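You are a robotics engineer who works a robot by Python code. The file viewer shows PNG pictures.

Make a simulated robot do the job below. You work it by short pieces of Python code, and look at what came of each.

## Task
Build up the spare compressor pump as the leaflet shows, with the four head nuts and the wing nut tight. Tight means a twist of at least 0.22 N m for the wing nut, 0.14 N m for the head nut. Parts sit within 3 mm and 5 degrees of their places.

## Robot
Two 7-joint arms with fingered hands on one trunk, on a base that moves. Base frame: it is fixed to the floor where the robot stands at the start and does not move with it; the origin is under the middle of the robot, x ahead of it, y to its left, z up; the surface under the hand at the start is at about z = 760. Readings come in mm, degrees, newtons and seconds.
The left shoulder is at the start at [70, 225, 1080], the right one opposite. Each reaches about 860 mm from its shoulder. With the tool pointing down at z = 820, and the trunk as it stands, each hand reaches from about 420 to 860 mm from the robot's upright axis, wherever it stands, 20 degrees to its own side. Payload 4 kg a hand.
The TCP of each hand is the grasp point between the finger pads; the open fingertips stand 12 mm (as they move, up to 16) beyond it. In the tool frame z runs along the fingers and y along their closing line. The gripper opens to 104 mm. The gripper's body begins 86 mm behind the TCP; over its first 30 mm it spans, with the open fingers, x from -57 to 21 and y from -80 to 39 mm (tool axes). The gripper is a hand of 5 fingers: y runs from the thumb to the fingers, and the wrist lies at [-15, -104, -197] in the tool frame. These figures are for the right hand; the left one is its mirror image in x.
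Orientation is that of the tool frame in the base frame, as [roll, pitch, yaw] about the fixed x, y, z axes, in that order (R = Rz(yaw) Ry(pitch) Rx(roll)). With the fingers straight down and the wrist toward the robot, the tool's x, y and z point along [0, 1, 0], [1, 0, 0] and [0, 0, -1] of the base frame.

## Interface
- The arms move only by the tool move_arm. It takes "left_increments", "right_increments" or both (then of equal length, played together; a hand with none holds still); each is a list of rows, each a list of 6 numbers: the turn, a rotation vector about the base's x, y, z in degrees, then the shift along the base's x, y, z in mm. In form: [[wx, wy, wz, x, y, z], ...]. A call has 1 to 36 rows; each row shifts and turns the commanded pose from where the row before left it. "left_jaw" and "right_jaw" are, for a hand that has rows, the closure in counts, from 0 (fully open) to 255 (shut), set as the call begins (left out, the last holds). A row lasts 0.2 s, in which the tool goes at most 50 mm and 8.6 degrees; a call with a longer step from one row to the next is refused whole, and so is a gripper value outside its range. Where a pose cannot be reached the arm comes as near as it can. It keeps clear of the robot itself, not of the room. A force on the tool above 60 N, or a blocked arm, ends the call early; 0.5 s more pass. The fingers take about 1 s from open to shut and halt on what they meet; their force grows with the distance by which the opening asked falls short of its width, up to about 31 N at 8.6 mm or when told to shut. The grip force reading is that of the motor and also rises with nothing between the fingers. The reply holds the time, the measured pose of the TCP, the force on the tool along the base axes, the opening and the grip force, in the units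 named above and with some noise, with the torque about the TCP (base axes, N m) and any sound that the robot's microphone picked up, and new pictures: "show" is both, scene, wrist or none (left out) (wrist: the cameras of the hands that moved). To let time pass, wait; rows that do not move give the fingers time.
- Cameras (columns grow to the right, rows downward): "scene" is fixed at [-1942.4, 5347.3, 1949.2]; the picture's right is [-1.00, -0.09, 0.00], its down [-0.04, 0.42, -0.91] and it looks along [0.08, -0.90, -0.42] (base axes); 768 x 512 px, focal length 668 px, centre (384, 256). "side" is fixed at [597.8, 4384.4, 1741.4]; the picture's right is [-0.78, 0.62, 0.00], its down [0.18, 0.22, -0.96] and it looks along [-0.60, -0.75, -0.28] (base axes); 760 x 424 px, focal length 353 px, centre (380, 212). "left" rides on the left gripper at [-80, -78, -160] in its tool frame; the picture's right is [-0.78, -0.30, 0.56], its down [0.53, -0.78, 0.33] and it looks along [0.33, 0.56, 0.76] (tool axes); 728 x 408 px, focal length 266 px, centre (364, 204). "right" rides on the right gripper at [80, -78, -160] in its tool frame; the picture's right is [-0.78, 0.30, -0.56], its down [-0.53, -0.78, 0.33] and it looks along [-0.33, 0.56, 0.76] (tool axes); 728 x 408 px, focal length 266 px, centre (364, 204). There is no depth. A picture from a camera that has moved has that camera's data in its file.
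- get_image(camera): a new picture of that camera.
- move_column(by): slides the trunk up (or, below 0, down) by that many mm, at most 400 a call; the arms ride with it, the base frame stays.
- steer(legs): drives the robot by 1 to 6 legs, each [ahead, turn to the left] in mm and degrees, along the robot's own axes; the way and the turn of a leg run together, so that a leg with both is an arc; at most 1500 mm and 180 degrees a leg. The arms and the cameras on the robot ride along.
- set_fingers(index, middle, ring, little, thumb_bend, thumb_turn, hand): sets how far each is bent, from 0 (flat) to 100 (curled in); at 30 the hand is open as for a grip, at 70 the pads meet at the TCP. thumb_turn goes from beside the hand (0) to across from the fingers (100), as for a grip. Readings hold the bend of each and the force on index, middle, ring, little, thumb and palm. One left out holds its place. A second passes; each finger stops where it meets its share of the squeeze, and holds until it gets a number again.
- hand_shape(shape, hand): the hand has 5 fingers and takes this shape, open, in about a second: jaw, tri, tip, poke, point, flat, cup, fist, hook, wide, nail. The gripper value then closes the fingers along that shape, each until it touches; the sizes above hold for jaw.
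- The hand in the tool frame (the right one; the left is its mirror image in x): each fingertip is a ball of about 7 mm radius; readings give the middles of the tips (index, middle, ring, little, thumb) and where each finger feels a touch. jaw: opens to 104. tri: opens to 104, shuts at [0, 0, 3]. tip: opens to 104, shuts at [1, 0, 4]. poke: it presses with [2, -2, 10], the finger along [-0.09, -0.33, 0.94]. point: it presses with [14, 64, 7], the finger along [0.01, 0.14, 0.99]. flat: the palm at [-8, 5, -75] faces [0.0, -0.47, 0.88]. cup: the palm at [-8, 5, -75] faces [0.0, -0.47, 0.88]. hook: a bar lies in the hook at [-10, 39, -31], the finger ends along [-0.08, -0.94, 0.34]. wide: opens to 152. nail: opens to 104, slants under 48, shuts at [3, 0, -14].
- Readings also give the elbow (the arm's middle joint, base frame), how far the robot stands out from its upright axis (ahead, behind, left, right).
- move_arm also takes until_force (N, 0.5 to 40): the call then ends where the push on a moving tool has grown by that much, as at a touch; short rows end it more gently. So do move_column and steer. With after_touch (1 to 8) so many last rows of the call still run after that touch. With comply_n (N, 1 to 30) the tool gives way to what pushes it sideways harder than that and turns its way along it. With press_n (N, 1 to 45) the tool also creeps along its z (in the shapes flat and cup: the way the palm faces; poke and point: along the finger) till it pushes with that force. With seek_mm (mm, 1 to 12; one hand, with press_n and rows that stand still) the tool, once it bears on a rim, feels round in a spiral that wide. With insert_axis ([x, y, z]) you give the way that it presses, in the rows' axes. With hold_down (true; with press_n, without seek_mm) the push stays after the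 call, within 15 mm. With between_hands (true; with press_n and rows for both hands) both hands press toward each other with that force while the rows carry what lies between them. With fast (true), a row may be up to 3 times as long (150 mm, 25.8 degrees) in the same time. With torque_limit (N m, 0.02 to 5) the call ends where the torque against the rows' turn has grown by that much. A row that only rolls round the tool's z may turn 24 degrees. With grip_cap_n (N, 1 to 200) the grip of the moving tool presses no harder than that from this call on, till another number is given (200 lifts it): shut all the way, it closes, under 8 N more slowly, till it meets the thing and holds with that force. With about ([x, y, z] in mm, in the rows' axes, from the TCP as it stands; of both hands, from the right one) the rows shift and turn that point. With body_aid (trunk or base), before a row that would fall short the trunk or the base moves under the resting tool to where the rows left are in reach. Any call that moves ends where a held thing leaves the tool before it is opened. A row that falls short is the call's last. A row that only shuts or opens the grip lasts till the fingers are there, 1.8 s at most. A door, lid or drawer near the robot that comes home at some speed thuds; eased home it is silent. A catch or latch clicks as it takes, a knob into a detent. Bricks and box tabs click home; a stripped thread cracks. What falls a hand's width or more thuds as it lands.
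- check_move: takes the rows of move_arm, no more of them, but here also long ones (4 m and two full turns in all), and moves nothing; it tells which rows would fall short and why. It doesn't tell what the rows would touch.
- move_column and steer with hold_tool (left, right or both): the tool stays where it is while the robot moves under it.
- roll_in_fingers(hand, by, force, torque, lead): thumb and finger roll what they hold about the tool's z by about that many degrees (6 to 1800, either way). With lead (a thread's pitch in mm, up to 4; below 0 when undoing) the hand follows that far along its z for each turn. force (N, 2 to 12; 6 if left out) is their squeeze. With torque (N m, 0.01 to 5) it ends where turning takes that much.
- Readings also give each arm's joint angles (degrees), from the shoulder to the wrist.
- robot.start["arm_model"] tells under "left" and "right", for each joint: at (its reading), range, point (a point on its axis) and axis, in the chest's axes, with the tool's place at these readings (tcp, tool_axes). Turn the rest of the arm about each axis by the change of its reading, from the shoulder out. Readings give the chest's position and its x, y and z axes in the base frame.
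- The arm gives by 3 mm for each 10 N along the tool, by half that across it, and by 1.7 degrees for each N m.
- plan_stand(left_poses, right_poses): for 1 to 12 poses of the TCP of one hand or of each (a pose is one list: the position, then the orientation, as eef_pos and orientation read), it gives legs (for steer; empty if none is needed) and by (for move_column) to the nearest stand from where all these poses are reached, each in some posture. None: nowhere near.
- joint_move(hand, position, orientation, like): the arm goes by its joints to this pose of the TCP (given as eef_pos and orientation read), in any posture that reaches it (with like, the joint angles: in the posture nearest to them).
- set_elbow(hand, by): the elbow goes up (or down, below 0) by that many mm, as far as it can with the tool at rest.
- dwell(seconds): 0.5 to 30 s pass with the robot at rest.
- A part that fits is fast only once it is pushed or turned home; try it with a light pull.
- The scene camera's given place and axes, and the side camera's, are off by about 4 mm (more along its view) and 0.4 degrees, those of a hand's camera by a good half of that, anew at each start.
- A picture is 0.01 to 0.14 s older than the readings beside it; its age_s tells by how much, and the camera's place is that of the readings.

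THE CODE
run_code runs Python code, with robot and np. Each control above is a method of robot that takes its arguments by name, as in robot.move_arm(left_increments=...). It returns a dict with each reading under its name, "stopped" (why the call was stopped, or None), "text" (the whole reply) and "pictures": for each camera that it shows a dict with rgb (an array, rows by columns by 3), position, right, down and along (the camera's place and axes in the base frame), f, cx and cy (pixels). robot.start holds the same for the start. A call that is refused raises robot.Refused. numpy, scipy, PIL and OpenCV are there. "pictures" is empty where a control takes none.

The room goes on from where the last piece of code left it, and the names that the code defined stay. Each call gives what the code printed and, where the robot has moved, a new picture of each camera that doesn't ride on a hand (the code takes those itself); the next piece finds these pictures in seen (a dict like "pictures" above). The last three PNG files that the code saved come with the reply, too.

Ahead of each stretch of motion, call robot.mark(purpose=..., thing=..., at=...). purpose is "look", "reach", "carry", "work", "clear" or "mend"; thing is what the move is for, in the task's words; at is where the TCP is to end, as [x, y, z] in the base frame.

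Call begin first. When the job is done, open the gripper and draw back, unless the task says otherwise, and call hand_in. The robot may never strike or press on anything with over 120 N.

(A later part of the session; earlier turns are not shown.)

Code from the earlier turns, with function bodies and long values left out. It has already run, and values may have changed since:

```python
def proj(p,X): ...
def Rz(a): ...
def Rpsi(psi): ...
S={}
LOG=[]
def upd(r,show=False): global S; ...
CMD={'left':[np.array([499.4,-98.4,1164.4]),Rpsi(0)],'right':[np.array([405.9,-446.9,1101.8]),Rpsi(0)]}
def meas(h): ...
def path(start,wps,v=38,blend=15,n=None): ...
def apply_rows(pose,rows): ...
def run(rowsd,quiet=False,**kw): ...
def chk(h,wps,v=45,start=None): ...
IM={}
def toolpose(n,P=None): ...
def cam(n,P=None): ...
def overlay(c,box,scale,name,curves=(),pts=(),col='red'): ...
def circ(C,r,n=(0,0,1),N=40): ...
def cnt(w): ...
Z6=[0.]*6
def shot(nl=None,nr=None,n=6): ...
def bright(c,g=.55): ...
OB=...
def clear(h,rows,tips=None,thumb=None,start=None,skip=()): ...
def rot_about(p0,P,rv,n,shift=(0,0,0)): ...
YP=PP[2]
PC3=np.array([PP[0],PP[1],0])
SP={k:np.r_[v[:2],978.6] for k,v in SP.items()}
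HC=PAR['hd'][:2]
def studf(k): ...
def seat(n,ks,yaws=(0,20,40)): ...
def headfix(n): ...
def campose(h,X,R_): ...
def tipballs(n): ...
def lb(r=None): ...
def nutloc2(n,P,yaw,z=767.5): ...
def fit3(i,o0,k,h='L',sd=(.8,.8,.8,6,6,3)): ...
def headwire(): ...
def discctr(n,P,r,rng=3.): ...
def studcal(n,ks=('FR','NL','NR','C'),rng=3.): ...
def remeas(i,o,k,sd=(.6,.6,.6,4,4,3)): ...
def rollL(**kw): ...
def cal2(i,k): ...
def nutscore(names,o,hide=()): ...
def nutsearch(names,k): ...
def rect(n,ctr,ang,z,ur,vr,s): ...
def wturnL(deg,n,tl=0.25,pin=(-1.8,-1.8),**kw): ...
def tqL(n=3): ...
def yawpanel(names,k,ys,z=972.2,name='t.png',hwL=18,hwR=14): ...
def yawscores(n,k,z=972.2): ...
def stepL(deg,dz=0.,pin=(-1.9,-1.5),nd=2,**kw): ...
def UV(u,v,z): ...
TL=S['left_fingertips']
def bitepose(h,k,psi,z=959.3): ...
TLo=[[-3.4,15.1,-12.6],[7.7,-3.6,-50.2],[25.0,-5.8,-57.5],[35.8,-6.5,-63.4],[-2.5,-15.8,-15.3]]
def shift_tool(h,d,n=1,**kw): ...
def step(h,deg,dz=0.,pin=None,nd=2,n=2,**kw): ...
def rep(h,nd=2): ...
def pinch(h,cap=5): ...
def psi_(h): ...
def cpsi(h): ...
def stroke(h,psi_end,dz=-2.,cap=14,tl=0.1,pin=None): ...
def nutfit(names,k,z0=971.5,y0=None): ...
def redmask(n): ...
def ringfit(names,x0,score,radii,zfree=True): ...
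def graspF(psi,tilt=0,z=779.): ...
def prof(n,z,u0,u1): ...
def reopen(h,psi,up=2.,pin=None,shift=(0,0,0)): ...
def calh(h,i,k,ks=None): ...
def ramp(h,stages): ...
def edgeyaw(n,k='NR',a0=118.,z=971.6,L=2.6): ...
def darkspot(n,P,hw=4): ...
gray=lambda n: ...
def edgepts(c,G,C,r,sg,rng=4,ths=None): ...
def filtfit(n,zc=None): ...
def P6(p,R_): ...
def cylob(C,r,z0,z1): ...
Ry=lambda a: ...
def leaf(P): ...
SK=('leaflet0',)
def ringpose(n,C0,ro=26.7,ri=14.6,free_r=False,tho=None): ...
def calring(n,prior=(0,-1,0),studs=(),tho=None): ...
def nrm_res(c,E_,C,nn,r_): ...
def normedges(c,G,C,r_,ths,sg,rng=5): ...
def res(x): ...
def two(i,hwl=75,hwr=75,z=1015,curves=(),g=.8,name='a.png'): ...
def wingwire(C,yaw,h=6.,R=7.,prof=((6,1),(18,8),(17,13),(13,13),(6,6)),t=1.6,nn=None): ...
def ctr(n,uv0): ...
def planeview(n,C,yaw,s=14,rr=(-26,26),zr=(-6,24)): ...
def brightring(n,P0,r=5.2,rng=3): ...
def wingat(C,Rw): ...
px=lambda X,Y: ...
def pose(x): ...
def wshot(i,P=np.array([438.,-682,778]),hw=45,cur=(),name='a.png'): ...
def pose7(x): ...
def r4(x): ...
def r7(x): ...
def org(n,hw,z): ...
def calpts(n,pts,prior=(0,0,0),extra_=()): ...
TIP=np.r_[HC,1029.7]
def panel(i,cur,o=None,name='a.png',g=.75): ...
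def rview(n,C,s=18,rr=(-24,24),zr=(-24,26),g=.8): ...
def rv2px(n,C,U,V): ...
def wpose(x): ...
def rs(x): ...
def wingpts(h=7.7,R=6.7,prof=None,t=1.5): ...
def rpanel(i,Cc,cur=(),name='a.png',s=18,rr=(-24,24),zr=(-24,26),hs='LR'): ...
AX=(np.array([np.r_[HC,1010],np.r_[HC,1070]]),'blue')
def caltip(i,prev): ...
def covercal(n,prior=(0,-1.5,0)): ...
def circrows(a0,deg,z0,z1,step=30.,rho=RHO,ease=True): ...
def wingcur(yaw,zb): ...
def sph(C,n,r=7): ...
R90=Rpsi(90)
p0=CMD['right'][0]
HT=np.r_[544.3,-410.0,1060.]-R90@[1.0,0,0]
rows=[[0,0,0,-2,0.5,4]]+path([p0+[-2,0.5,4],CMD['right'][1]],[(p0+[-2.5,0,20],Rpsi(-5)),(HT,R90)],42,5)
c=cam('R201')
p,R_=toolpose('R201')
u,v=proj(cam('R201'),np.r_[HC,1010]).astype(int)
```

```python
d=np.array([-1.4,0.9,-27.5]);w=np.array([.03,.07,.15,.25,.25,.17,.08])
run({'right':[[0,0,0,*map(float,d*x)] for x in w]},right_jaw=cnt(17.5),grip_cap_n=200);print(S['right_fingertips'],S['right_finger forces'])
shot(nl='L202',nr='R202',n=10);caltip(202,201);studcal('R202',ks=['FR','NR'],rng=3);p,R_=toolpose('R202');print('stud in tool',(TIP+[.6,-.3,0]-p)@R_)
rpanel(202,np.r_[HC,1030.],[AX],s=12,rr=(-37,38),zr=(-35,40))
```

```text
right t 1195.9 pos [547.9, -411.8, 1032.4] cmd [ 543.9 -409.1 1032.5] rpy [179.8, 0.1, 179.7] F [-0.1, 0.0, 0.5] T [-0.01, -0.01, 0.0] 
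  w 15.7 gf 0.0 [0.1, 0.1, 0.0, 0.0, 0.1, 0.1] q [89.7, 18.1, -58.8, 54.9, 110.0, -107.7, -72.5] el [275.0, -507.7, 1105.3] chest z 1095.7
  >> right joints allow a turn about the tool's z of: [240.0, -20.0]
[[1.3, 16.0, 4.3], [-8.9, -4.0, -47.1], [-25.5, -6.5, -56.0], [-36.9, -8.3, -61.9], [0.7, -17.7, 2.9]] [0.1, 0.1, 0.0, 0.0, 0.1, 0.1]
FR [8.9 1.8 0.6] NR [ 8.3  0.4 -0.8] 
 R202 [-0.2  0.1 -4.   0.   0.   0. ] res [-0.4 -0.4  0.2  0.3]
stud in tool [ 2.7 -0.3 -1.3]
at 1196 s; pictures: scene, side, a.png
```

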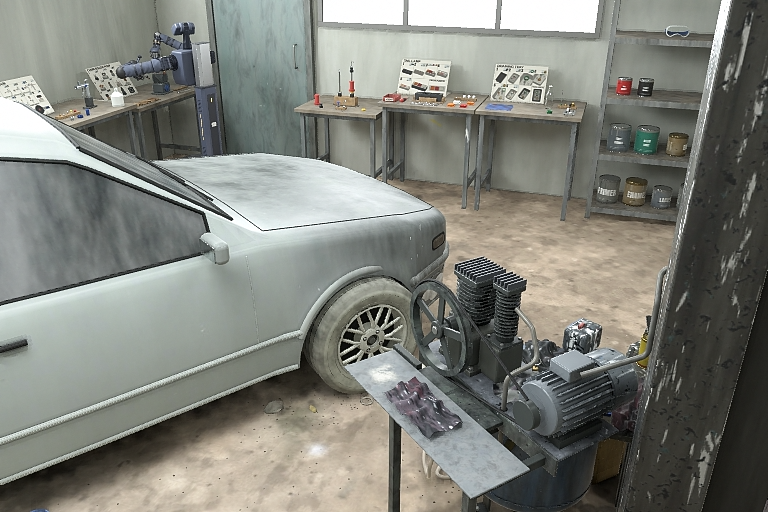

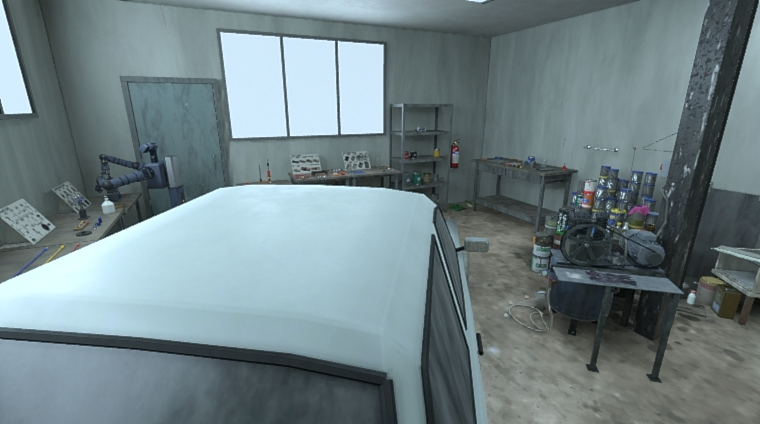

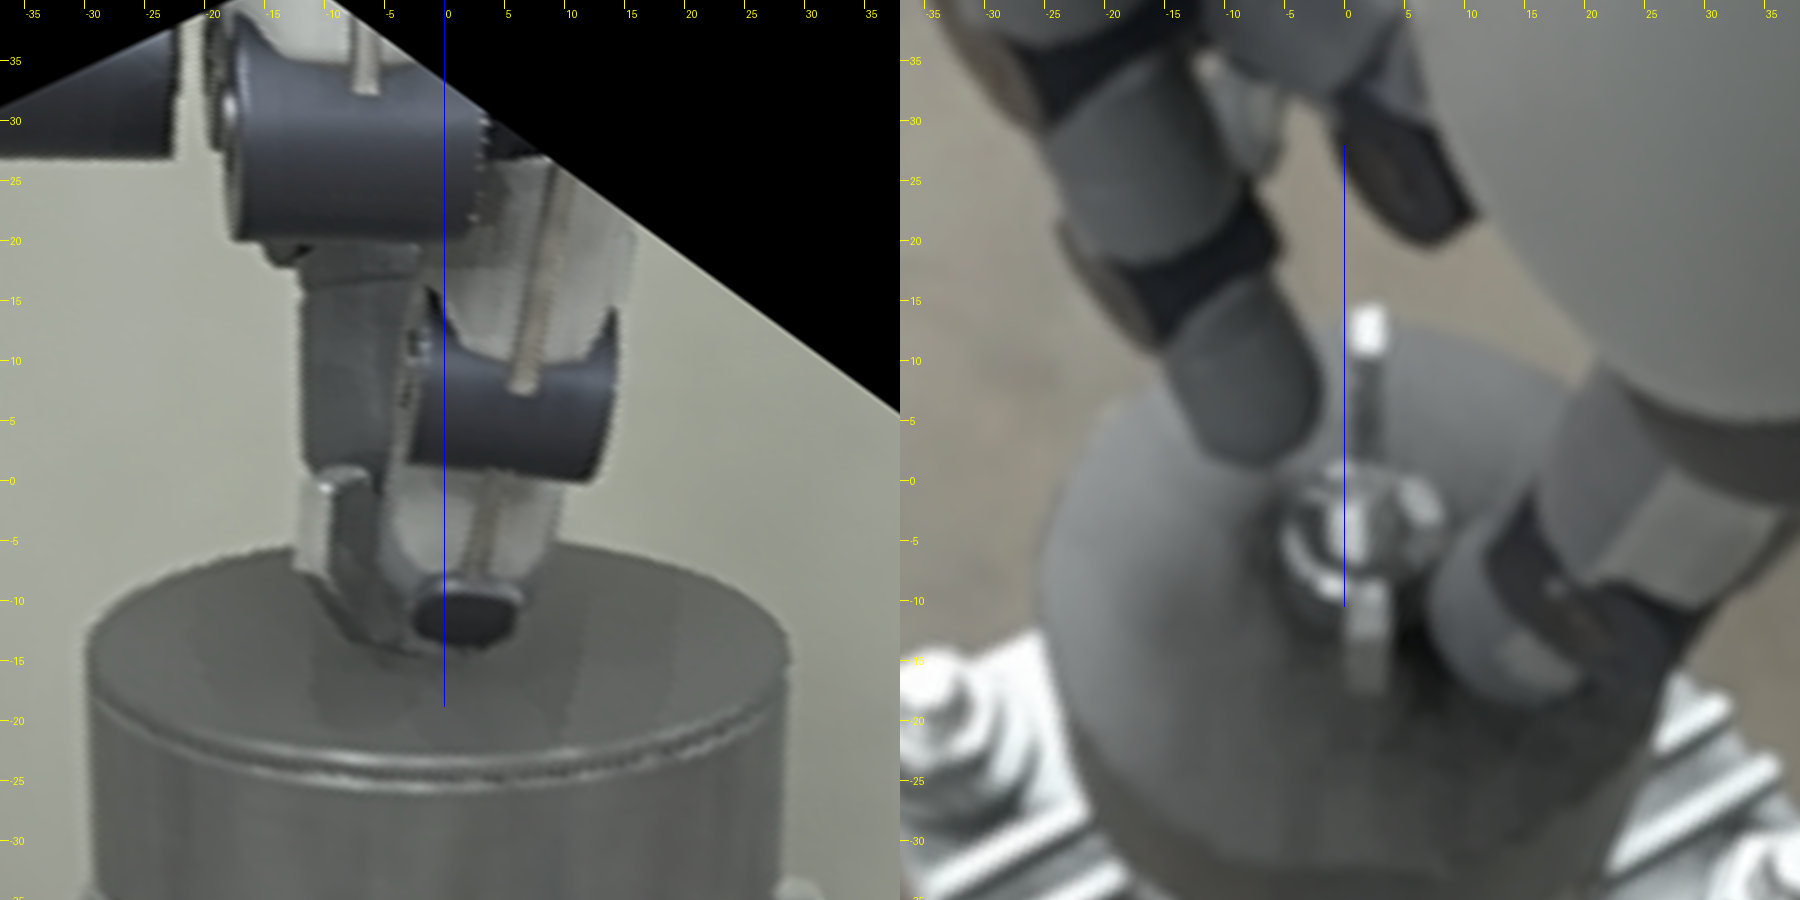

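```python
robot.mark(purpose='work',thing='wing nut',at=[float(x) for x in CMD['right'][0]])
def wturn(deg,n,shift=(0,0,0),nd=2,**kw):
    p,R_=CMD['right'];P=p+R_@[1.0,-0.8,0];rows=rot_about(p,P,[0,0,-deg],n,shift=shift)
    r=upd(robot.move_arm(right_increments=rows,**kw));CMD['right']=apply_rows(CMD['right'],rows) if not r['stopped'] else meas('right')
    T,g=rep('right',nd);print('  tips',S['right_fingertips'][0],S['right_fingertips'][4],S['right_eef_pos'],S.get('heard'),r.get('heard'));return T
rows=rot_about(CMD['right'][0],CMD['right'][0]+CMD['right'][1]@[1.0,-0.8,0],[0,0,-10],2,shift=(-1.5,0.6,-0.5))
e=apply_rows(CMD['right'],rows);rows+=rot_about(e[0],e[0]+e[1]@[1.0,-0.8,0],[0,0,-32],8)
r=run({'right':rows},quiet=True,torque_limit=0.15);rep('right',2);print(S['right_fingertips'][0],S['right_fingertips'][4],S['right_eef_pos'])
shot(nl='L203',nr='R203',n=10);caltip(203,202)
rpanel(203,np.r_[HC,1030.],[AX],s=12,rr=(-37,38),zr=(-35,40))
```

```text
STOPPED: stopped in row 10 (right hand): the torque grew by the amount asked; the commanded pose is now the measured one
  >> right_touch: [[-4.1, 14.0, 5.4], -, -, -, [4.8, -15.3, 2.7]] | right joints allow a turn about the tool's z of: [200.0, -60.0] | stopped in row 10 (right hand): the torque grew by the amount asked; the commanded pose is now the measured one
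psi 48 z 1031.3 Tz [0.14, 0.16, 0.14] 0.147 Ftool [-0.8 -0.2 -1. ] w 16.0 ff 5.0 5.4 I [-4.  14.1  4.6] T [  4.8 -15.2   3.2] gap 30.6 tips x 0.2 0.2 
[0.2, 15.6, 4.3] [0.2, -17.3, 3.8] [546.2, -410.2, 1031.3]
at 1201 s; pictures: scene, side, a.png
```

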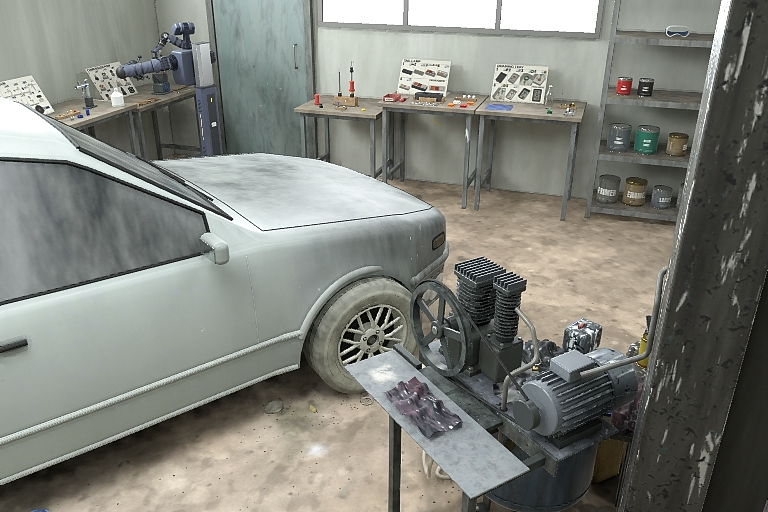

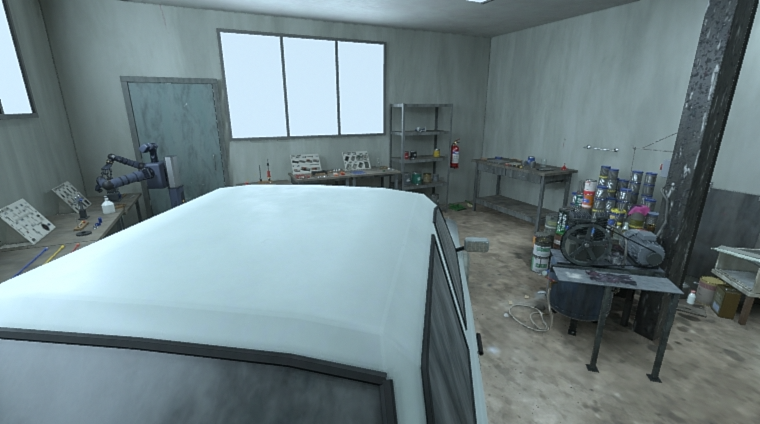

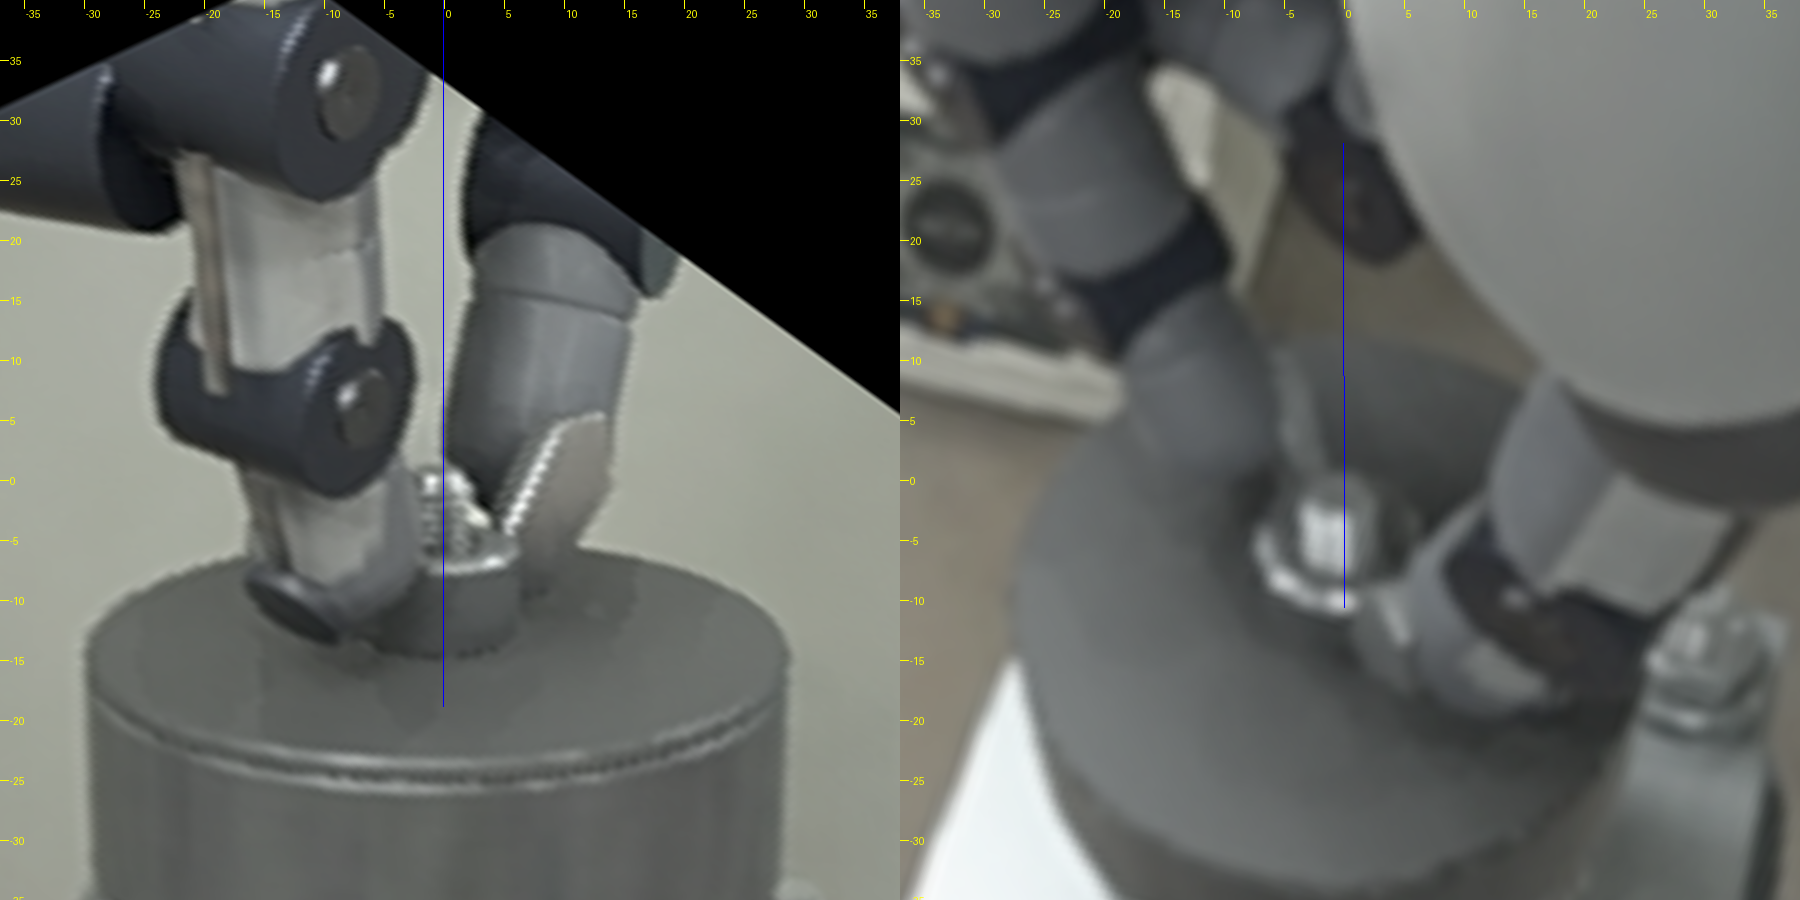

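```python
T=wturn(40,10,nd=2,torque_limit=0.145)
shot(nl='L204',nr='R204',n=10);caltip(204,203)
rpanel(204,np.r_[HC,1030.],[AX],s=12,rr=(-37,38),zr=(-35,40))
```

```text
STOPPED: stopped in row 9 (right hand): the torque grew by the amount asked; the commanded pose is now the measured one
psi 15 z 1031.2 Tz [0.25, 0.27, 0.27] 0.263 Ftool [-0.4 -1.  -0.3] w 17.6 ff 8.8 9.6 I [-4.2 14.2  4.2] T [  5.1 -14.9   3.5] gap 30.5 tips x 0.2 0.7 
  tips [0.2, 15.6, 4.3] [0.7, -17.1, 3.0] [546.2, -410.0, 1031.2] None None
at 1205 s; pictures: scene, side, a.png
```

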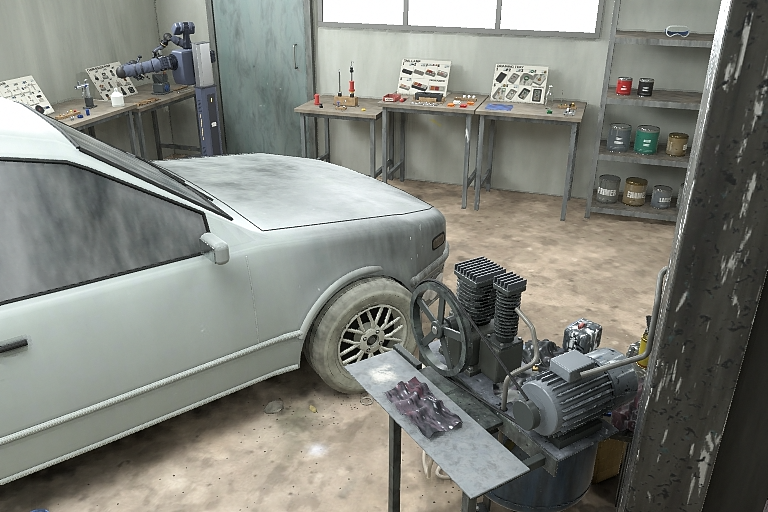

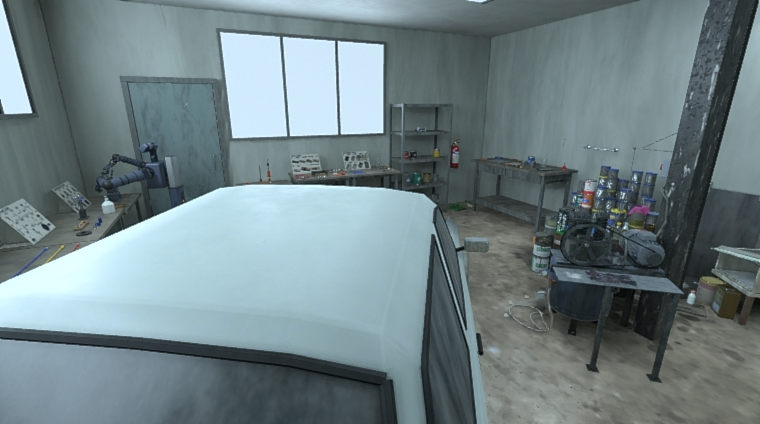

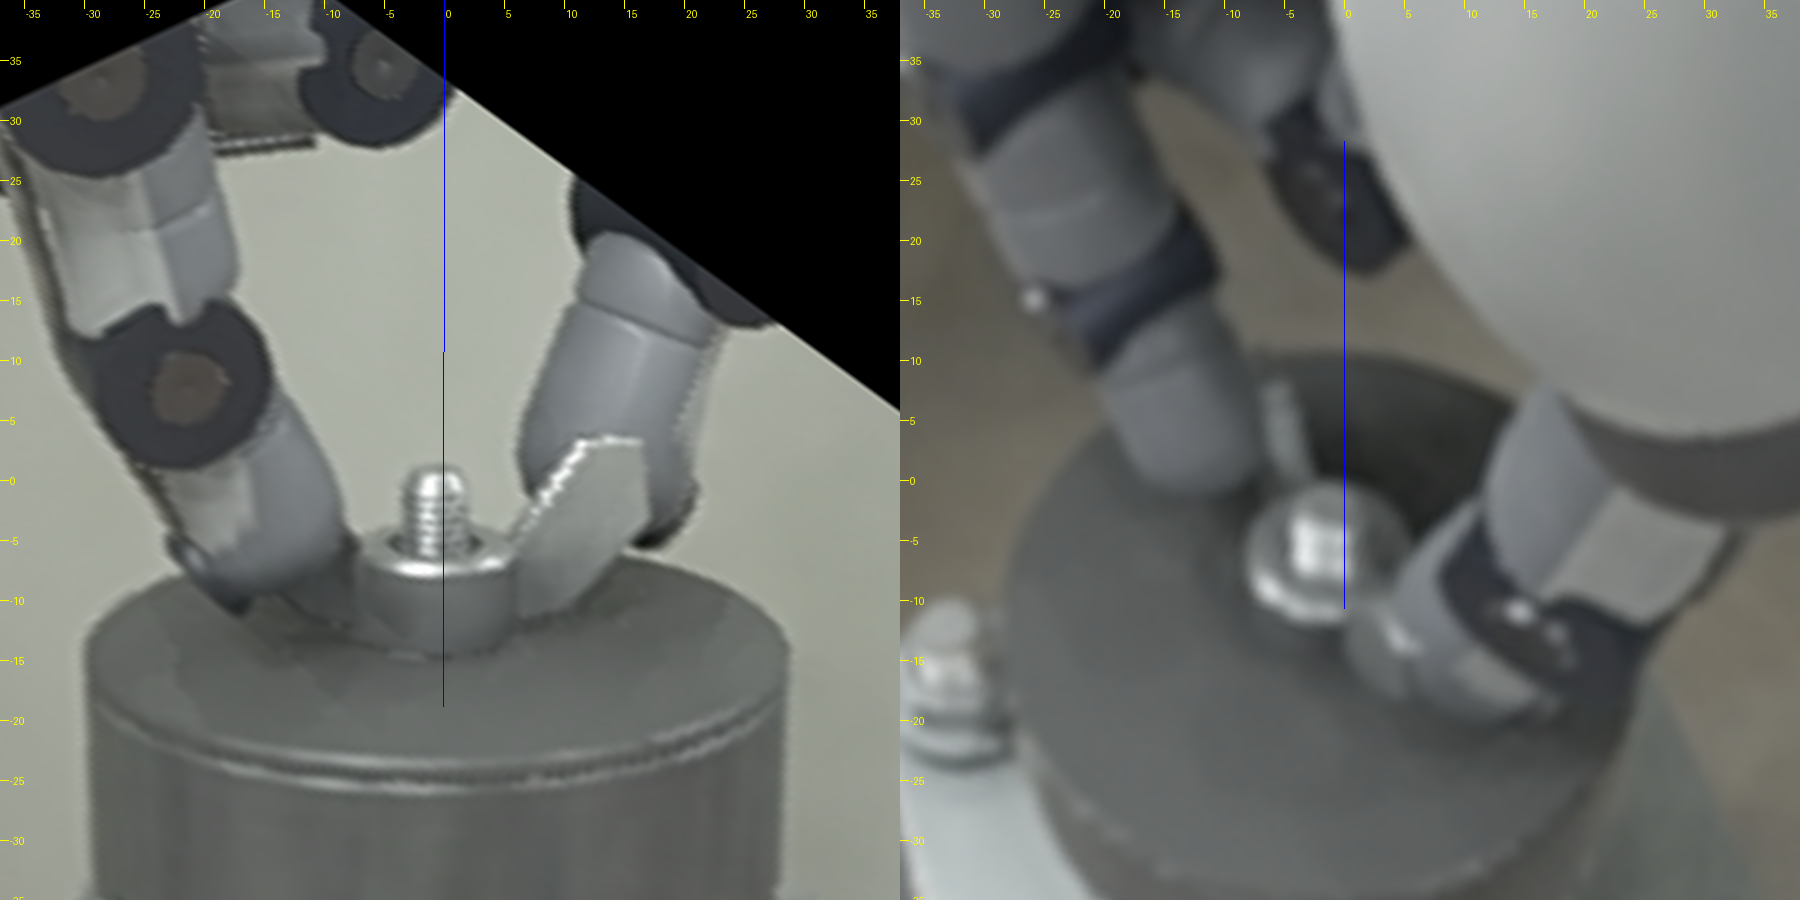

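```python
T=wturn(9,3,nd=2)
Tl=[l['left_torque'][2] for l in LOG if 'left_torque' in l and max(l['left_finger forces'])<0.4];Tr=[l['right_torque'][2] for l in LOG if 'right_torque' in l and max(l['right_finger forces'])<0.4]
print(len(Tl),np.mean(Tl),np.std(Tl),len(Tr),np.mean(Tr),np.std(Tr))
```

```text
psi 6 z 1031.2 Tz [0.34, 0.34, 0.36] 0.347 Ftool [ 0.5 -0.8 -0.3] w 17.2 ff 11.7 11.7 I [-3.9 14.   4.5] T [  4.  -15.2   2.7] gap 30.2 tips x 0.2 0.3 
  tips [0.2, 15.6, 4.3] [0.3, -17.0, 3.2] [546.1, -410.1, 1031.2] None None
416 0.0012019230769230768 0.020533687053086273 341 0.001378299120234604 0.02543764726882743
at 1207 s; pictures: scene, side
```

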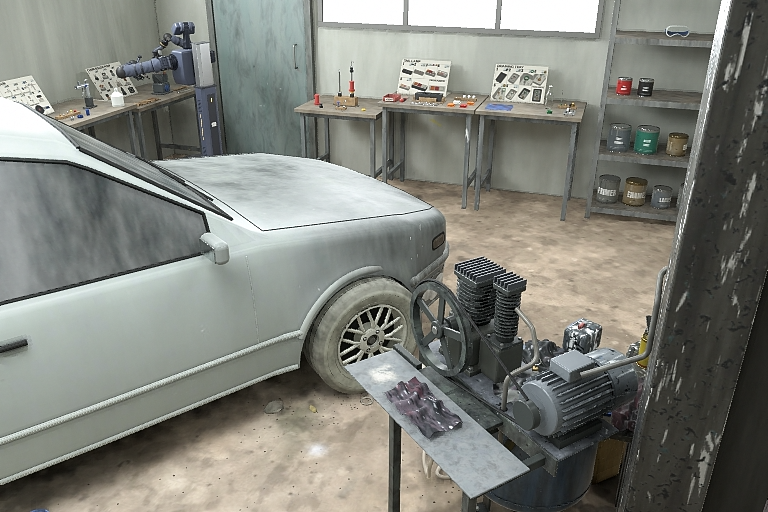

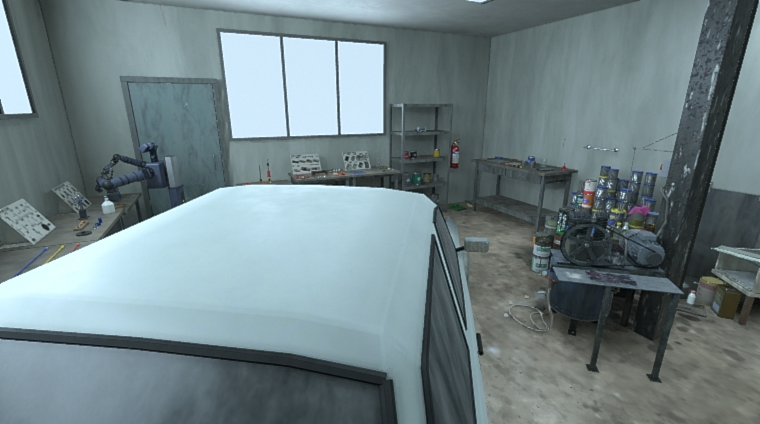

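```python
import inspect
print(S['text'])
print(SP, OB.keys(), SK)
print('TL',TL,'\nTLo',TLo)
for psi in (-45,-59,-70,-75,-80,-85):
    b=bitepose('left','FL',psi,959.)
    up=[b[0]+[0,0,90],b[1]]
    print('psi',psi,np.round(b[0],1))
    chk('left',[[np.array([620,-290,1050.]),Rpsi(-40)],up,b])
    clear('left',[Z6] if isinstance(Z6[0],(int,float)) else Z6,TL,start=b,skip=SK)
```

```text
time: 1207.2
left_eef_pos: [610.6, -259.4, 913.6]
left_orientation: [-168.0, 45.0, 66.1]
left_contact_force: [-0.1, 0.2, 0.4]
left_mean force: [-0.09, 0.19, -0.17]
left_torque: [-0.02, -0.01, 0.03]
left_grip_width: 72.1
left_grip_force: 0.1
left_shape: tri
left_bend: [42.0, 42.0, 95.0, 96.0, 42.0, 99.0]
left_finger forces: [0.1, 0.0, 0.1, 0.1, 0.0, 0.0]
left_fingertips: [[-9.0, 42.9, 3.8], [8.5, 43.6, 3.5], [25.3, -6.9, -55.7], [35.8, -7.5, -62.3], [0.6, -43.9, 3.1]]
left_joint angles: [74.1, 51.6, -77.7, 108.2, -104.8, 42.9, -105.8]
left_elbow: [575.4, 224.2, 1045.6]
right_eef_pos: [546.1, -410.1, 1031.2]
right_orientation: [179.9, -0.4, 96.5]
right_contact_force: [-0.7, 0.5, 1.0]
right_mean force: [-0.82, 0.36, 0.26]
right_torque: [0.01, 0.01, 0.36]
right_grip_width: 17.2
right_grip_force: 0.1
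right_shape: tip
right_bend: [62.0, 93.0, 95.0, 96.0, 64.0, 100.0]
right_finger forces: [11.7, 0.0, 0.1, 0.0, 11.7, 0.1]
right_fingertips: [[0.2, 15.6, 4.3], [-8.9, -4.0, -47.1], [-25.5, -6.5, -56.0], [-36.9, -8.3, -61.9], [0.3, -17.0, 3.2]]
right_touch: [[-4.2, 13.9, 4.4], -, -, -, [4.3, -15.1, 2.8]]
right_joint angles: [88.6, 36.2, -65.1, 97.7, 77.3, -79.9, 23.4]
right_elbow: [192.9, -567.3, 1102.5]
trunk travel left (down, up): [-592.0, 348.0]
robot x, y, heading: [95.1, -47.0, -30.2]
stands out: [629.0, 270.0, 543.0, 483.0]
chest position: [93.9, -45.0, 1098.6]
chest axes: [[0.8661, -0.4999, 0.0], [0.4999, 0.8661, 0.0], [0.0, 0.0, 1.0]]
{'FR': array([ 569.2, -450.2,  978.6]), 'NL': array([ 520.6, -370.5,  978.6]), 'NR': array([ 505.1, -434.7,  978.6]), 'FL': array([ 584.7, -386. ,  978.6])} dict_keys(['studs', 'crank', 'table', 'cyl', 'head', 'filter', 'rack', 'leaflet', 'cstud', 'disc', 'cover', 'leaflet0']) ('leaflet0',)
TL [[-3.0, 10.3, -14.2], [8.1, -1.8, -58.2], [25.3, -4.2, -64.6], [37.0, -5.0, -71.9], [-2.4, -13.9, -15.4]] 
TLo [[-3.4, 15.1, -12.6], [7.7, -3.6, -50.2], [25.0, -5.8, -57.5], [35.8, -6.5, -63.4], [-2.5, -15.8, -15.3]]
psi -45 [ 588.1 -384.2  959. ]
every row is in reach
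left fingertips at the last pose, as now bent (base frame): [[614.0, -423.0, 955.0], [626.0, -410.0, 955.0], [602.0, -363.0, 1014.0], [609.0, -355.0, 1021.0], [558.0, -355.0, 956.0]]
left {'studs': (-2, 0, [-2, -14, -15]), 'cyl': (33, 0, [-2, -14, -15]), 'head': (7, 0, [-3, -15, -24]), 'filter': (1, 0, [-4, -19, -50]), 'cstud': (26, 0, [-4, -22, -68]), 'disc': (9, 0, [-3, -15, -24]), 'cover': (-2, 0, [-4, -21, -59])}
psi -59 [ 588.2 -384.9  959. ]
every row is in reach
left fingertips at the last pose, as now bent (base frame): [[604.0, -428.0, 955.0], [620.0, -419.0, 955.0], [607.0, -368.0, 1014.0], [616.0, -361.0, 1021.0], [567.0, -349.0, 956.0]]
left {'studs': (-2, 0, [-2, -14, -15]), 'cyl': (33, 0, [-2, -14, -15]), 'head': (11, 0, [-3, -15, -24]), 'filter': (5, 0, [-4, -19, -50]), 'cstud': (30, 0, [-4, -19, -50]), 'disc': (12, 0, [-3, -15, -24]), 'cover': (2, 0, [-4, -19, -50])}
psi -70 [ 588.1 -385.5  959. ]
every row is in reach
left fingertips at the last pose, as now bent (base frame): [[596.0, -431.0, 955.0], [613.0, -425.0, 955.0], [611.0, -372.0, 1014.0], [621.0, -368.0, 1021.0], [574.0, -346.0, 956.0]]
left {'studs': (-2, 0, [-2, -14, -15]), 'cyl': (33, 0, [-2, -14, -15]), 'head': (11, 0, [-3, 19, -24]), 'filter': (8, 0, [-4, -19, -50]), 'cstud': (29, 0, [0, 22, -80]), 'disc': (12, 0, [-3, 19, -24]), 'cover': (5, 0, [-4, -19, -50])}
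psi -75 [ 588.  -385.7  959. ]
every row is in reach
left fingertips at the last pose, as now bent (base frame): [[592.0, -432.0, 955.0], [609.0, -427.0, 955.0], [612.0, -374.0, 1014.0], [622.0, -371.0, 1021.0], [578.0, -345.0, 956.0]]
left {'studs': (-2, 0, [-2, -14, -15]), 'cyl': (33, 0, [-2, -14, -15]), 'head': (9, 0, [-3, 19, -24]), 'filter': (9, 0, [-4, -19, -50]), 'cstud': (28, 0, [0, 22, -80]), 'disc': (11, 0, [-3, 19, -24]), 'cover': (7, 0, [-4, -19, -50])}
psi -80 [ 587.9 -386.   959. ]
every row is in reach
left fingertips at the last pose, as now bent (base frame): [[588.0, -432.0, 955.0], [606.0, -429.0, 955.0], [613.0, -377.0, 1014.0], [623.0, -374.0, 1021.0], [582.0, -345.0, 956.0]]
left {'studs': (-2, 0, [-2, -14, -15]), 'cyl': (33, 0, [-2, -14, -15]), 'head': (8, 0, [-3, 19, -24]), 'filter': (9, 0, [-3, 19, -24]), 'cstud': (26, 0, [0, 22, -80]), 'disc': (9, 0, [-3, 19, -24]), 'cover': (7, 0, [-7, 34, -68])}
psi -85 [ 587.8 -386.2  959. ]
left hand would fall short: row 2, 3 (row 2: joint 7 at its end (1 is at the shoulder); short by 3.0 mm and 1.0 degrees; another posture of the arm reaches the last pose; with body_aid the robot looks for a place from which the rows are in reach)
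left fingertips at the last pose, as now bent (base frame): [[584.0, -432.0, 955.0], [602.0, -430.0, 955.0], [614.0, -379.0, 1014.0], [624.0, -377.0, 1021.0], [585.0, -344.0, 956.0]]
left {'studs': (-2, 0, [-2, -14, -15]), 'cyl': (33, 0, [-2, -14, -15]), 'head': (6, 0, [-3, 19, -24]), 'filter': (7, 0, [-3, 19, -24]), 'cstud': (24, 0, [0, 22, -80]), 'disc': (7, 0, [-3, 19, -24]), 'cover': (5, 0, [-7, 34, -68])}
at 1207 s; pictures: scene, side
```

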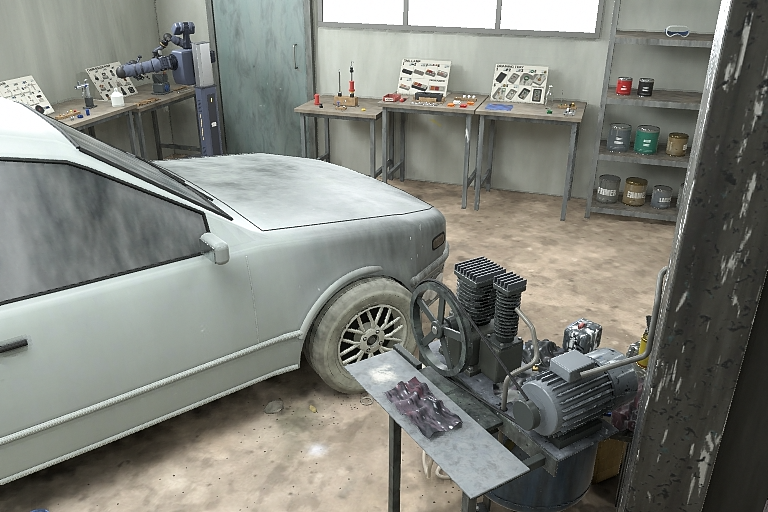

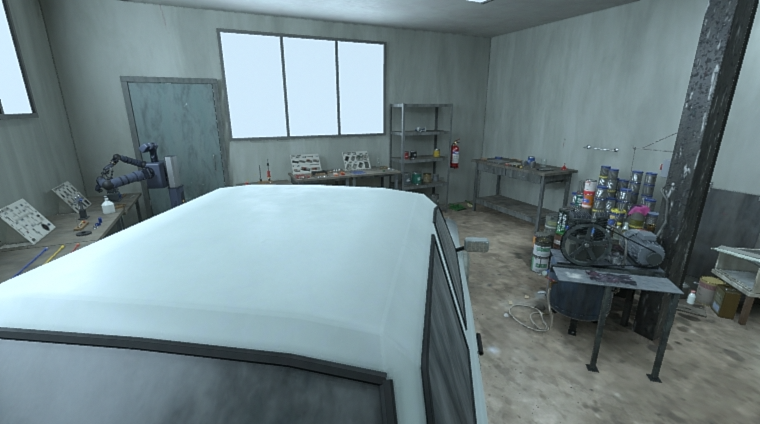

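```python
for i,l in enumerate(LOG):
    for h in ('left','right'):
        p=np.array(l[h+'_eef_pos'])
        if np.linalg.norm(p[:2]-SP['FL'][:2])<9 and p[2]<966 and abs(l[h+'_torque'][2])>0.06:
            t=l.get(h+'_touch')
            print(i,l['time'],h,p,'psi %.0f'%(l[h+'_orientation'][2]-90),'T',l[h+'_torque'],'F',l.get(h+'_mean force') or l[h+'_contact_force'],'w',l[h+'_grip_width'],'ff',l[h+'_finger forces'][0],l[h+'_finger forces'][4],(t[0],t[4]) if t else None)
```

```text
203 750.6 left [ 587.3 -384.6  960.7] psi -48 T [-0.01, 0.09, 0.09] F [0.78, -1.37, 13.74] w 5.9 ff 31.1 22.2 ([-3.5, 2.3, -10.3], [0.3, -7.9, -7.9])
204 751.1 left [ 587.3 -384.6  960.7] psi -48 T [-0.01, 0.09, 0.1] F [1.65, -1.71, 13.83] w 5.9 ff 31.1 22.3 ([-3.2, 2.8, -9.9], [-0.2, -7.4, -8.0])
205 752.3 left [ 587.6 -384.7  960.7] psi -55 T [0.03, 0.05, 0.11] F [1.1, 0.1, 15.6] w 5.9 ff 29.7 22.6 ([-3.2, 3.3, -9.0], [-0.1, -8.0, -8.1])
206 752.8 left [ 587.6 -384.7  960.7] psi -55 T [-0.01, 0.11, 0.07] F [0.36, 0.58, 14.47] w 5.9 ff 29.7 22.7 ([-3.4, 2.9, -10.2], [0.0, -8.1, -8.0])
208 754.5 left [ 587.8 -385.5  961. ] psi -62 T [0.02, 0.1, 0.12] F [0.0, 0.4, 12.5] w 5.4 ff 26.1 22.8 ([-3.5, 3.4, -10.0], [-0.3, -7.7, -7.9])
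209 755.0 left [ 587.8 -385.5  961. ] psi -62 T [0.01, 0.09, 0.13] F [0.48, 0.66, 13.53] w 5.4 ff 26.1 22.8 ([-3.7, 2.8, -9.6], [-1.0, -7.9, -8.1])
210 755.5 left [ 587.8 -385.5  961. ] psi -62 T [0.03, 0.03, 0.12] F [0.31, 0.13, 13.54] w 5.4 ff 26.1 22.7 ([-3.7, 2.7, -10.3], [-0.4, -8.3, -7.8])
211 756.8 left [ 588.  -385.9  960.6] psi -69 T [0.03, 0.16, 0.13] F [1.4, 0.8, 17.9] w 5.1 ff 37.3 29.4 ([-4.5, 3.0, -9.8], [-1.0, -8.3, -8.3])
212 757.3 left [ 588.  -385.9  960.6] psi -69 T [0.01, 0.11, 0.07] F [1.34, 0.29, 18.17] w 5.0 ff 37.5 29.5 ([-4.4, 2.4, -9.2], [-0.6, -8.5, -8.4])
213 757.8 left [ 588.  -385.9  960.6] psi -69 T [0.03, 0.1, 0.11] F [1.39, 0.0, 18.11] w 5.0 ff 37.4 29.4 ([-4.4, 3.3, -9.9], [-1.0, -7.5, -8.4])
214 758.3 left [ 588.  -385.9  960.6] psi -69 T [0.04, 0.13, 0.09] F [1.27, -0.06, 18.06] w 5.0 ff 37.5 29.4 ([-4.0, 2.9, -10.5], [-0.9, -7.3, -8.1])
215 758.8 left [ 588.  -385.9  960.6] psi -69 T [0.02, 0.15, 0.11] F [1.67, 0.18, 18.14] w 5.0 ff 37.3 29.4 ([-3.9, 3.3, -10.5], [-1.4, -8.5, -7.5])
242 783.7 left [ 589.3 -384.5  958.6] psi -62 T [-0.07, 0.03, 0.07] F [3.99, 1.72, 5.32] w 7.6 ff 17.6 17.6 ([-0.8, 5.5, -8.5], [-0.8, -8.3, -10.5])
243 784.2 left [ 589.3 -384.5  958.6] psi -62 T [-0.01, 0.06, 0.08] F [4.63, 1.47, 5.43] w 7.6 ff 17.5 17.6 ([-1.5, 4.5, -7.7], [-0.7, -8.4, -10.1])
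244 784.8 left [ 589.2 -384.8  958.6] psi -66 T [0.01, 0.06, 0.08] F [3.2, 2.8, 4.6] w 7.6 ff 17.3 18.2 ([-2.7, 5.1, -8.0], [-0.9, -8.1, -8.9])
245 785.3 left [ 589.2 -384.8  958.6] psi -66 T [0.01, 0.02, 0.11] F [3.9, 2.42, 5.13] w 7.6 ff 17.5 18.1 ([-2.7, 5.1, -7.8], [-0.9, -7.9, -8.6])
246 785.8 left [ 589.2 -384.8  958.6] psi -66 T [0.01, 0.05, 0.09] F [4.46, 2.34, 4.93] w 7.6 ff 17.5 18.0 ([-3.6, 5.1, -8.3], [-0.6, -7.9, -8.3])
247 786.3 left [ 589.2 -384.8  958.6] psi -66 T [-0.02, 0.06, 0.14] F [4.19, 2.27, 4.85] w 7.6 ff 17.6 18.0 ([-3.4, 5.1, -7.4], [-0.9, -8.0, -9.4])
248 787.0 left [ 588.3 -385.2  960. ] psi -70 T [-0.03, 0.04, 0.16] F [4.2, 2.2, 6.4] w 7.9 ff 18.2 18.4 ([-5.7, 6.2, -7.8], [-0.7, -8.6, -8.4])
249 787.5 left [ 588.1 -385.3  960. ] psi -70 T [0.02, 0.03, 0.08] F [4.26, 1.91, 5.49] w 7.9 ff 17.6 19.0 ([-5.3, 5.9, -7.9], [-0.7, -7.9, -9.2])
250 788.0 left [ 588.  -385.3  960. ] psi -70 T [0.01, 0.03, 0.13] F [3.66, 2.06, 5.51] w 7.9 ff 17.7 18.9 ([-5.0, 6.4, -7.6], [-1.0, -7.6, -8.8])
251 788.5 left [ 588.  -385.3  960. ] psi -70 T [0.0, 0.05, 0.1] F [3.66, 1.72, 5.39] w 7.9 ff 17.7 18.9 ([-5.7, 5.5, -7.5], [-0.9, -7.6, -8.2])
252 788.9 left [ 588.1 -385.3  959.9] psi -70 T [-0.01, 0.03, 0.12] F [1.8, 2.3, 6.9] w 7.9 ff 21.4 23.6 ([-5.1, 6.3, -8.5], [-1.3, -8.0, -9.2])
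253 789.4 left [ 588.1 -385.3  959.9] psi -70 T [-0.03, 0.05, 0.16] F [2.94, 2.34, 6.59] w 7.9 ff 21.9 24.1 ([-4.4, 5.8, -7.6], [-1.2, -8.3, -9.5])
254 789.9 left [ 588.1 -385.3  959.9] psi -70 T [-0.02, 0.03, 0.13] F [2.7, 2.07, 6.51] w 7.9 ff 22.0 24.2 ([-5.4, 6.3, -8.0], [-1.3, -8.0, -8.6])
255 790.4 left [ 588.1 -385.3  959.9] psi -70 T [-0.02, 0.04, 0.14] F [3.14, 2.58, 6.69] w 7.9 ff 21.9 24.0 ([-4.9, 6.3, -8.0], [-1.0, -8.0, -8.9])
256 791.0 left [ 588.1 -385.3  959.9] psi -70 T [-0.01, 0.09, 0.1] F [2.56, 2.62, 6.01] w 7.9 ff 21.9 24.1 ([-4.8, 5.9, -7.6], [-0.9, -8.2, -9.3])
257 791.4 left [ 588.  -385.3  959.9] psi -70 T [-0.01, 0.06, 0.12] F [4.1, 2.2, 8.3] w 7.9 ff 27.1 28.6 ([-5.1, 6.1, -8.1], [-0.7, -7.5, -8.7])
258 791.9 left [ 588.  -385.3  959.9] psi -70 T [0.0, 0.07, 0.16] F [4.12, 2.16, 8.79] w 7.9 ff 27.3 28.7 ([-5.4, 6.5, -8.2], [0.2, -8.0, -8.8])
259 792.4 left [ 588.  -385.3  959.9] psi -70 T [-0.04, 0.12, 0.14] F [3.93, 2.18, 7.74] w 7.9 ff 27.1 28.7 ([-5.9, 5.7, -8.3], [0.3, -8.4, -8.9])
260 792.9 left [ 588.  -385.3  959.9] psi -70 T [0.04, 0.05, 0.12] F [4.23, 2.14, 8.32] w 7.9 ff 27.3 28.6 ([-4.2, 5.7, -8.3], [-0.1, -8.6, -8.7])
261 793.5 left [ 588.  -385.3  959.9] psi -70 T [-0.04, 0.05, 0.15] F [4.26, 2.76, 8.37] w 7.9 ff 27.2 28.6 ([-5.0, 6.1, -7.7], [-0.9, -8.5, -8.8])
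262 794.1 left [ 588.2 -385.4  959.9] psi -72 T [0.0, 0.06, 0.17] F [4.4, 2.8, 9.3] w 7.9 ff 27.9 29.2 ([-5.7, 5.6, -7.4], [-0.6, -8.2, -8.9])
263 794.6 left [ 588.2 -385.4  959.9] psi -72 T [0.01, 0.05, 0.17] F [3.16, 2.23, 8.53] w 7.9 ff 27.7 29.4 ([-6.1, 5.8, -8.7], [-1.6, -8.1, -9.3])
264 795.1 left [ 588.2 -385.4  959.9] psi -72 T [0.02, 0.02, 0.19] F [3.33, 2.36, 8.45] w 7.9 ff 27.7 29.5 ([-5.5, 5.8, -7.5], [-1.1, -7.7, -8.5])
265 795.6 left [ 588.2 -385.4  959.9] psi -72 T [0.02, 0.03, 0.19] F [3.32, 2.45, 8.5] w 7.9 ff 27.6 29.4 ([-5.5, 6.0, -8.6], [-0.6, -8.1, -8.3])
266 796.1 left [ 588.2 -385.4  959.9] psi -72 T [-0.01, 0.04, 0.17] F [3.55, 2.02, 8.53] w 7.9 ff 27.7 29.5 ([-6.7, 6.3, -7.6], [-1.6, -7.7, -9.9])
267 797.0 left [ 588.1 -385.5  959.9] psi -74 T [0.04, 0.03, 0.14] F [3.5, 2.4, 8.1] w 7.8 ff 27.6 29.0 ([-4.9, 5.5, -7.7], [-0.6, -7.9, -8.7])
268 797.5 left [ 588.1 -385.5  959.9] psi -74 T [0.03, 0.06, 0.15] F [4.33, 2.11, 8.01] w 7.8 ff 27.3 28.9 ([-5.1, 5.5, -7.6], [-1.2, -7.8, -8.8])
269 798.0 left [ 588.1 -385.4  959.9] psi -74 T [0.01, 0.05, 0.18] F [5.22, 0.71, 7.63] w 7.8 ff 28.3 27.8 ([-4.9, 6.3, -7.3], [-0.7, -7.3, -8.8])
270 798.5 left [ 588.1 -385.4  959.9] psi -74 T [0.0, 0.08, 0.18] F [5.27, 0.15, 8.03] w 7.8 ff 28.4 27.7 ([-4.7, 6.4, -8.4], [-0.6, -7.2, -9.0])
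271 799.0 left [ 588.1 -385.4  959.9] psi -74 T [0.03, 0.08, 0.16] F [5.06, 0.18, 8.11] w 7.8 ff 28.3 27.8 ([-4.9, 6.2, -8.4], [-0.6, -8.1, -8.9])
at 1207 s; pictures: none, as the robot has not moved
```

```python
RP=[np.array([520,-620,1040.]),Rpsi(-10)]
p,R_=CMD['right'];P=p+R_@[1.0,-0.8,0]
rows=rot_about(p,P,[0,0,13],2)+[[0,0,1.,0,0,4],[0,0,0,0,0,10],[0,0,0,0,0,16]]
mid=apply_rows(CMD['right'],rows)
rows2=path(mid,[[mid[0]+[-2,-25,18],mid[1]],RP],v=40,blend=20)
clear('right',rows2,start=mid,skip=SK)
print(robot.check_move(right_increments=rows+rows2)['text'][:300])
robot.mark(purpose='clear',thing='wing nut',at=[float(x) for x in RP[0]])
r=run({'right':rows});print(r.get('heard'),r.get('sound'))
r=run({'right':rows2},right_jaw=0)
shot('L205','R205',n=6)
two(205,hwl=90,hwr=90,z=1000)
```

```text
Traceback (most recent call last):
  File "code414", line 6, in <module>
    clear('right',rows2,start=mid,skip=SK)
    ~~~~~^^^^^^^^^^^^^^^^^^^^^^^^^^^^^^^^^
  File "code48", line 33, in clear
    d=o_(P)-Sx[:,3];j=d.argmin()
      ~~^^^
  File "code128", line 10, in <lambda>
    OB['head']=lambda P:np.minimum(np.minimum(boxd(P,P3(0,0,952),YP,np.array([44,44,14])),vcyl(P,PP[:2],28,966,987) if False else 999),np.minimum(np.hypot(np.maximum(np.linalg.norm(P[:,:2]-PP[:2],axis=1)-28,0),np.maximum(np.abs(P[:,2]-984.5)-1.5,0)),np.hypot(np.maximum(np.linalg.norm(P[:,:2]-PP[:2],axis=1)-3,0),np.maximum(P[:,2]-1030,0))))
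                                                     ~~^^^^^^^^^
  File "code124", line 2, in <lambda>
    P3=lambda u,v,z:PC3+RP@[u,v,z]
                        ~~^~~~~~~~
TypeError: unsupported operand type(s) for @: 'list' and 'list'
at 1207 s; pictures: none, as the robot has not moved
```

```python
import linecache
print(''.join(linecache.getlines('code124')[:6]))
print(YP,PC3)
```

```text
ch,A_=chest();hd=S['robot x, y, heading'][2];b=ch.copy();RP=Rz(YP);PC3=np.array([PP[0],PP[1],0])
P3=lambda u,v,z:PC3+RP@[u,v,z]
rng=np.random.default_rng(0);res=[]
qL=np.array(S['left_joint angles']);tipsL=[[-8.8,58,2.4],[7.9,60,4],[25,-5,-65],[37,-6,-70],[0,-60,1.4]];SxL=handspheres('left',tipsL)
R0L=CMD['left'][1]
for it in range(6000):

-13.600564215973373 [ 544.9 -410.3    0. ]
at 1207 s; pictures: none, as the robot has not moved
```

```python
RP=Rz(YP)
RPARK=[np.array([520,-620,1040.]),Rpsi(-10)]
p,R_=CMD['right'];P=p+R_@[1.0,-0.8,0]
rows=rot_about(p,P,[0,0,13],2)+[[0,0,1.,0,0,4],[0,0,0,0,0,10],[0,0,0,0,0,16]]
mid=apply_rows(CMD['right'],rows)
rows2=path(mid,[[mid[0]+[-2,-25,18],mid[1]],RPARK],v=40,blend=20)
clear('right',rows2,start=mid,skip=SK)
t_=robot.check_move(right_increments=rows+rows2)['text'];print(t_[:300]);assert t_.startswith('every row')
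robot.mark(purpose='clear',thing='wing nut',at=[float(x) for x in RPARK[0]])
r=run({'right':rows});print(r.get('heard'),r.get('sound'))
assert not r['stopped']
r=run({'right':rows2},right_jaw=0)
shot('L205','R205',n=6)
two(205,hwl=90,hwr=90,z=1000)
```

```text
right {'head': (24, 0, [0, -17, 3]), 'filter': (36, 0, [0, -17, 3]), 'cstud': (23, 0, [0, -17, 3]), 'disc': (64, 0, [0, -17, 3]), 'cover': (33, 0, [0, -17, 3])}
every row is in reach
right fingertips at the last pose, as now bent (base frame): [[536.0, -624.0, 1036.0], [514.0, -629.0, 1087.0], [508.0, -644.0, 1095.0], [505.0, -655.0, 1102.0], [503.0, -617.0, 1037.0]]
right t 1208.6 pos [546.0, -410.7, 1061.5] cmd [ 546.2 -409.9 1061.3] rpy [179.9, -0.3, 109.6] F [0.1, -0.5, 0.0] T [0.05, 0.02, 0.01] 
  w 14.6 gf 0.0 [0.1, 0.0, 0.0, 0.0, 0.1, 0.0] q [90.2, 34.5, -61.4, 91.0, 86.6, -81.8, 6.4] el [198.8, -565.5, 1112.7] chest z 1098.5
  >> right joints allow a turn about the tool's z of: [160.0, -80.0]
None None
right t 1210.7 pos [520.3, -621.1, 1039.2] cmd [ 520. -620. 1040.] rpy [-180.0, -0.3, 79.3] F [-0.3, -0.3, -0.3] T [0.03, -0.01, 0.0] 
  w 96.7 gf 0.1 [0.0, 0.0, 0.1, 0.0, 0.0, 0.0] q [88.9, 46.7, -62.2, 77.5, 77.3, -79.6, 9.0] el [137.6, -589.1, 1102.3] chest z 1098.4
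  >> right joints allow a turn about the tool's z of: [130.0, -70.0]
at 1215 s; pictures: scene, side, a.png
```

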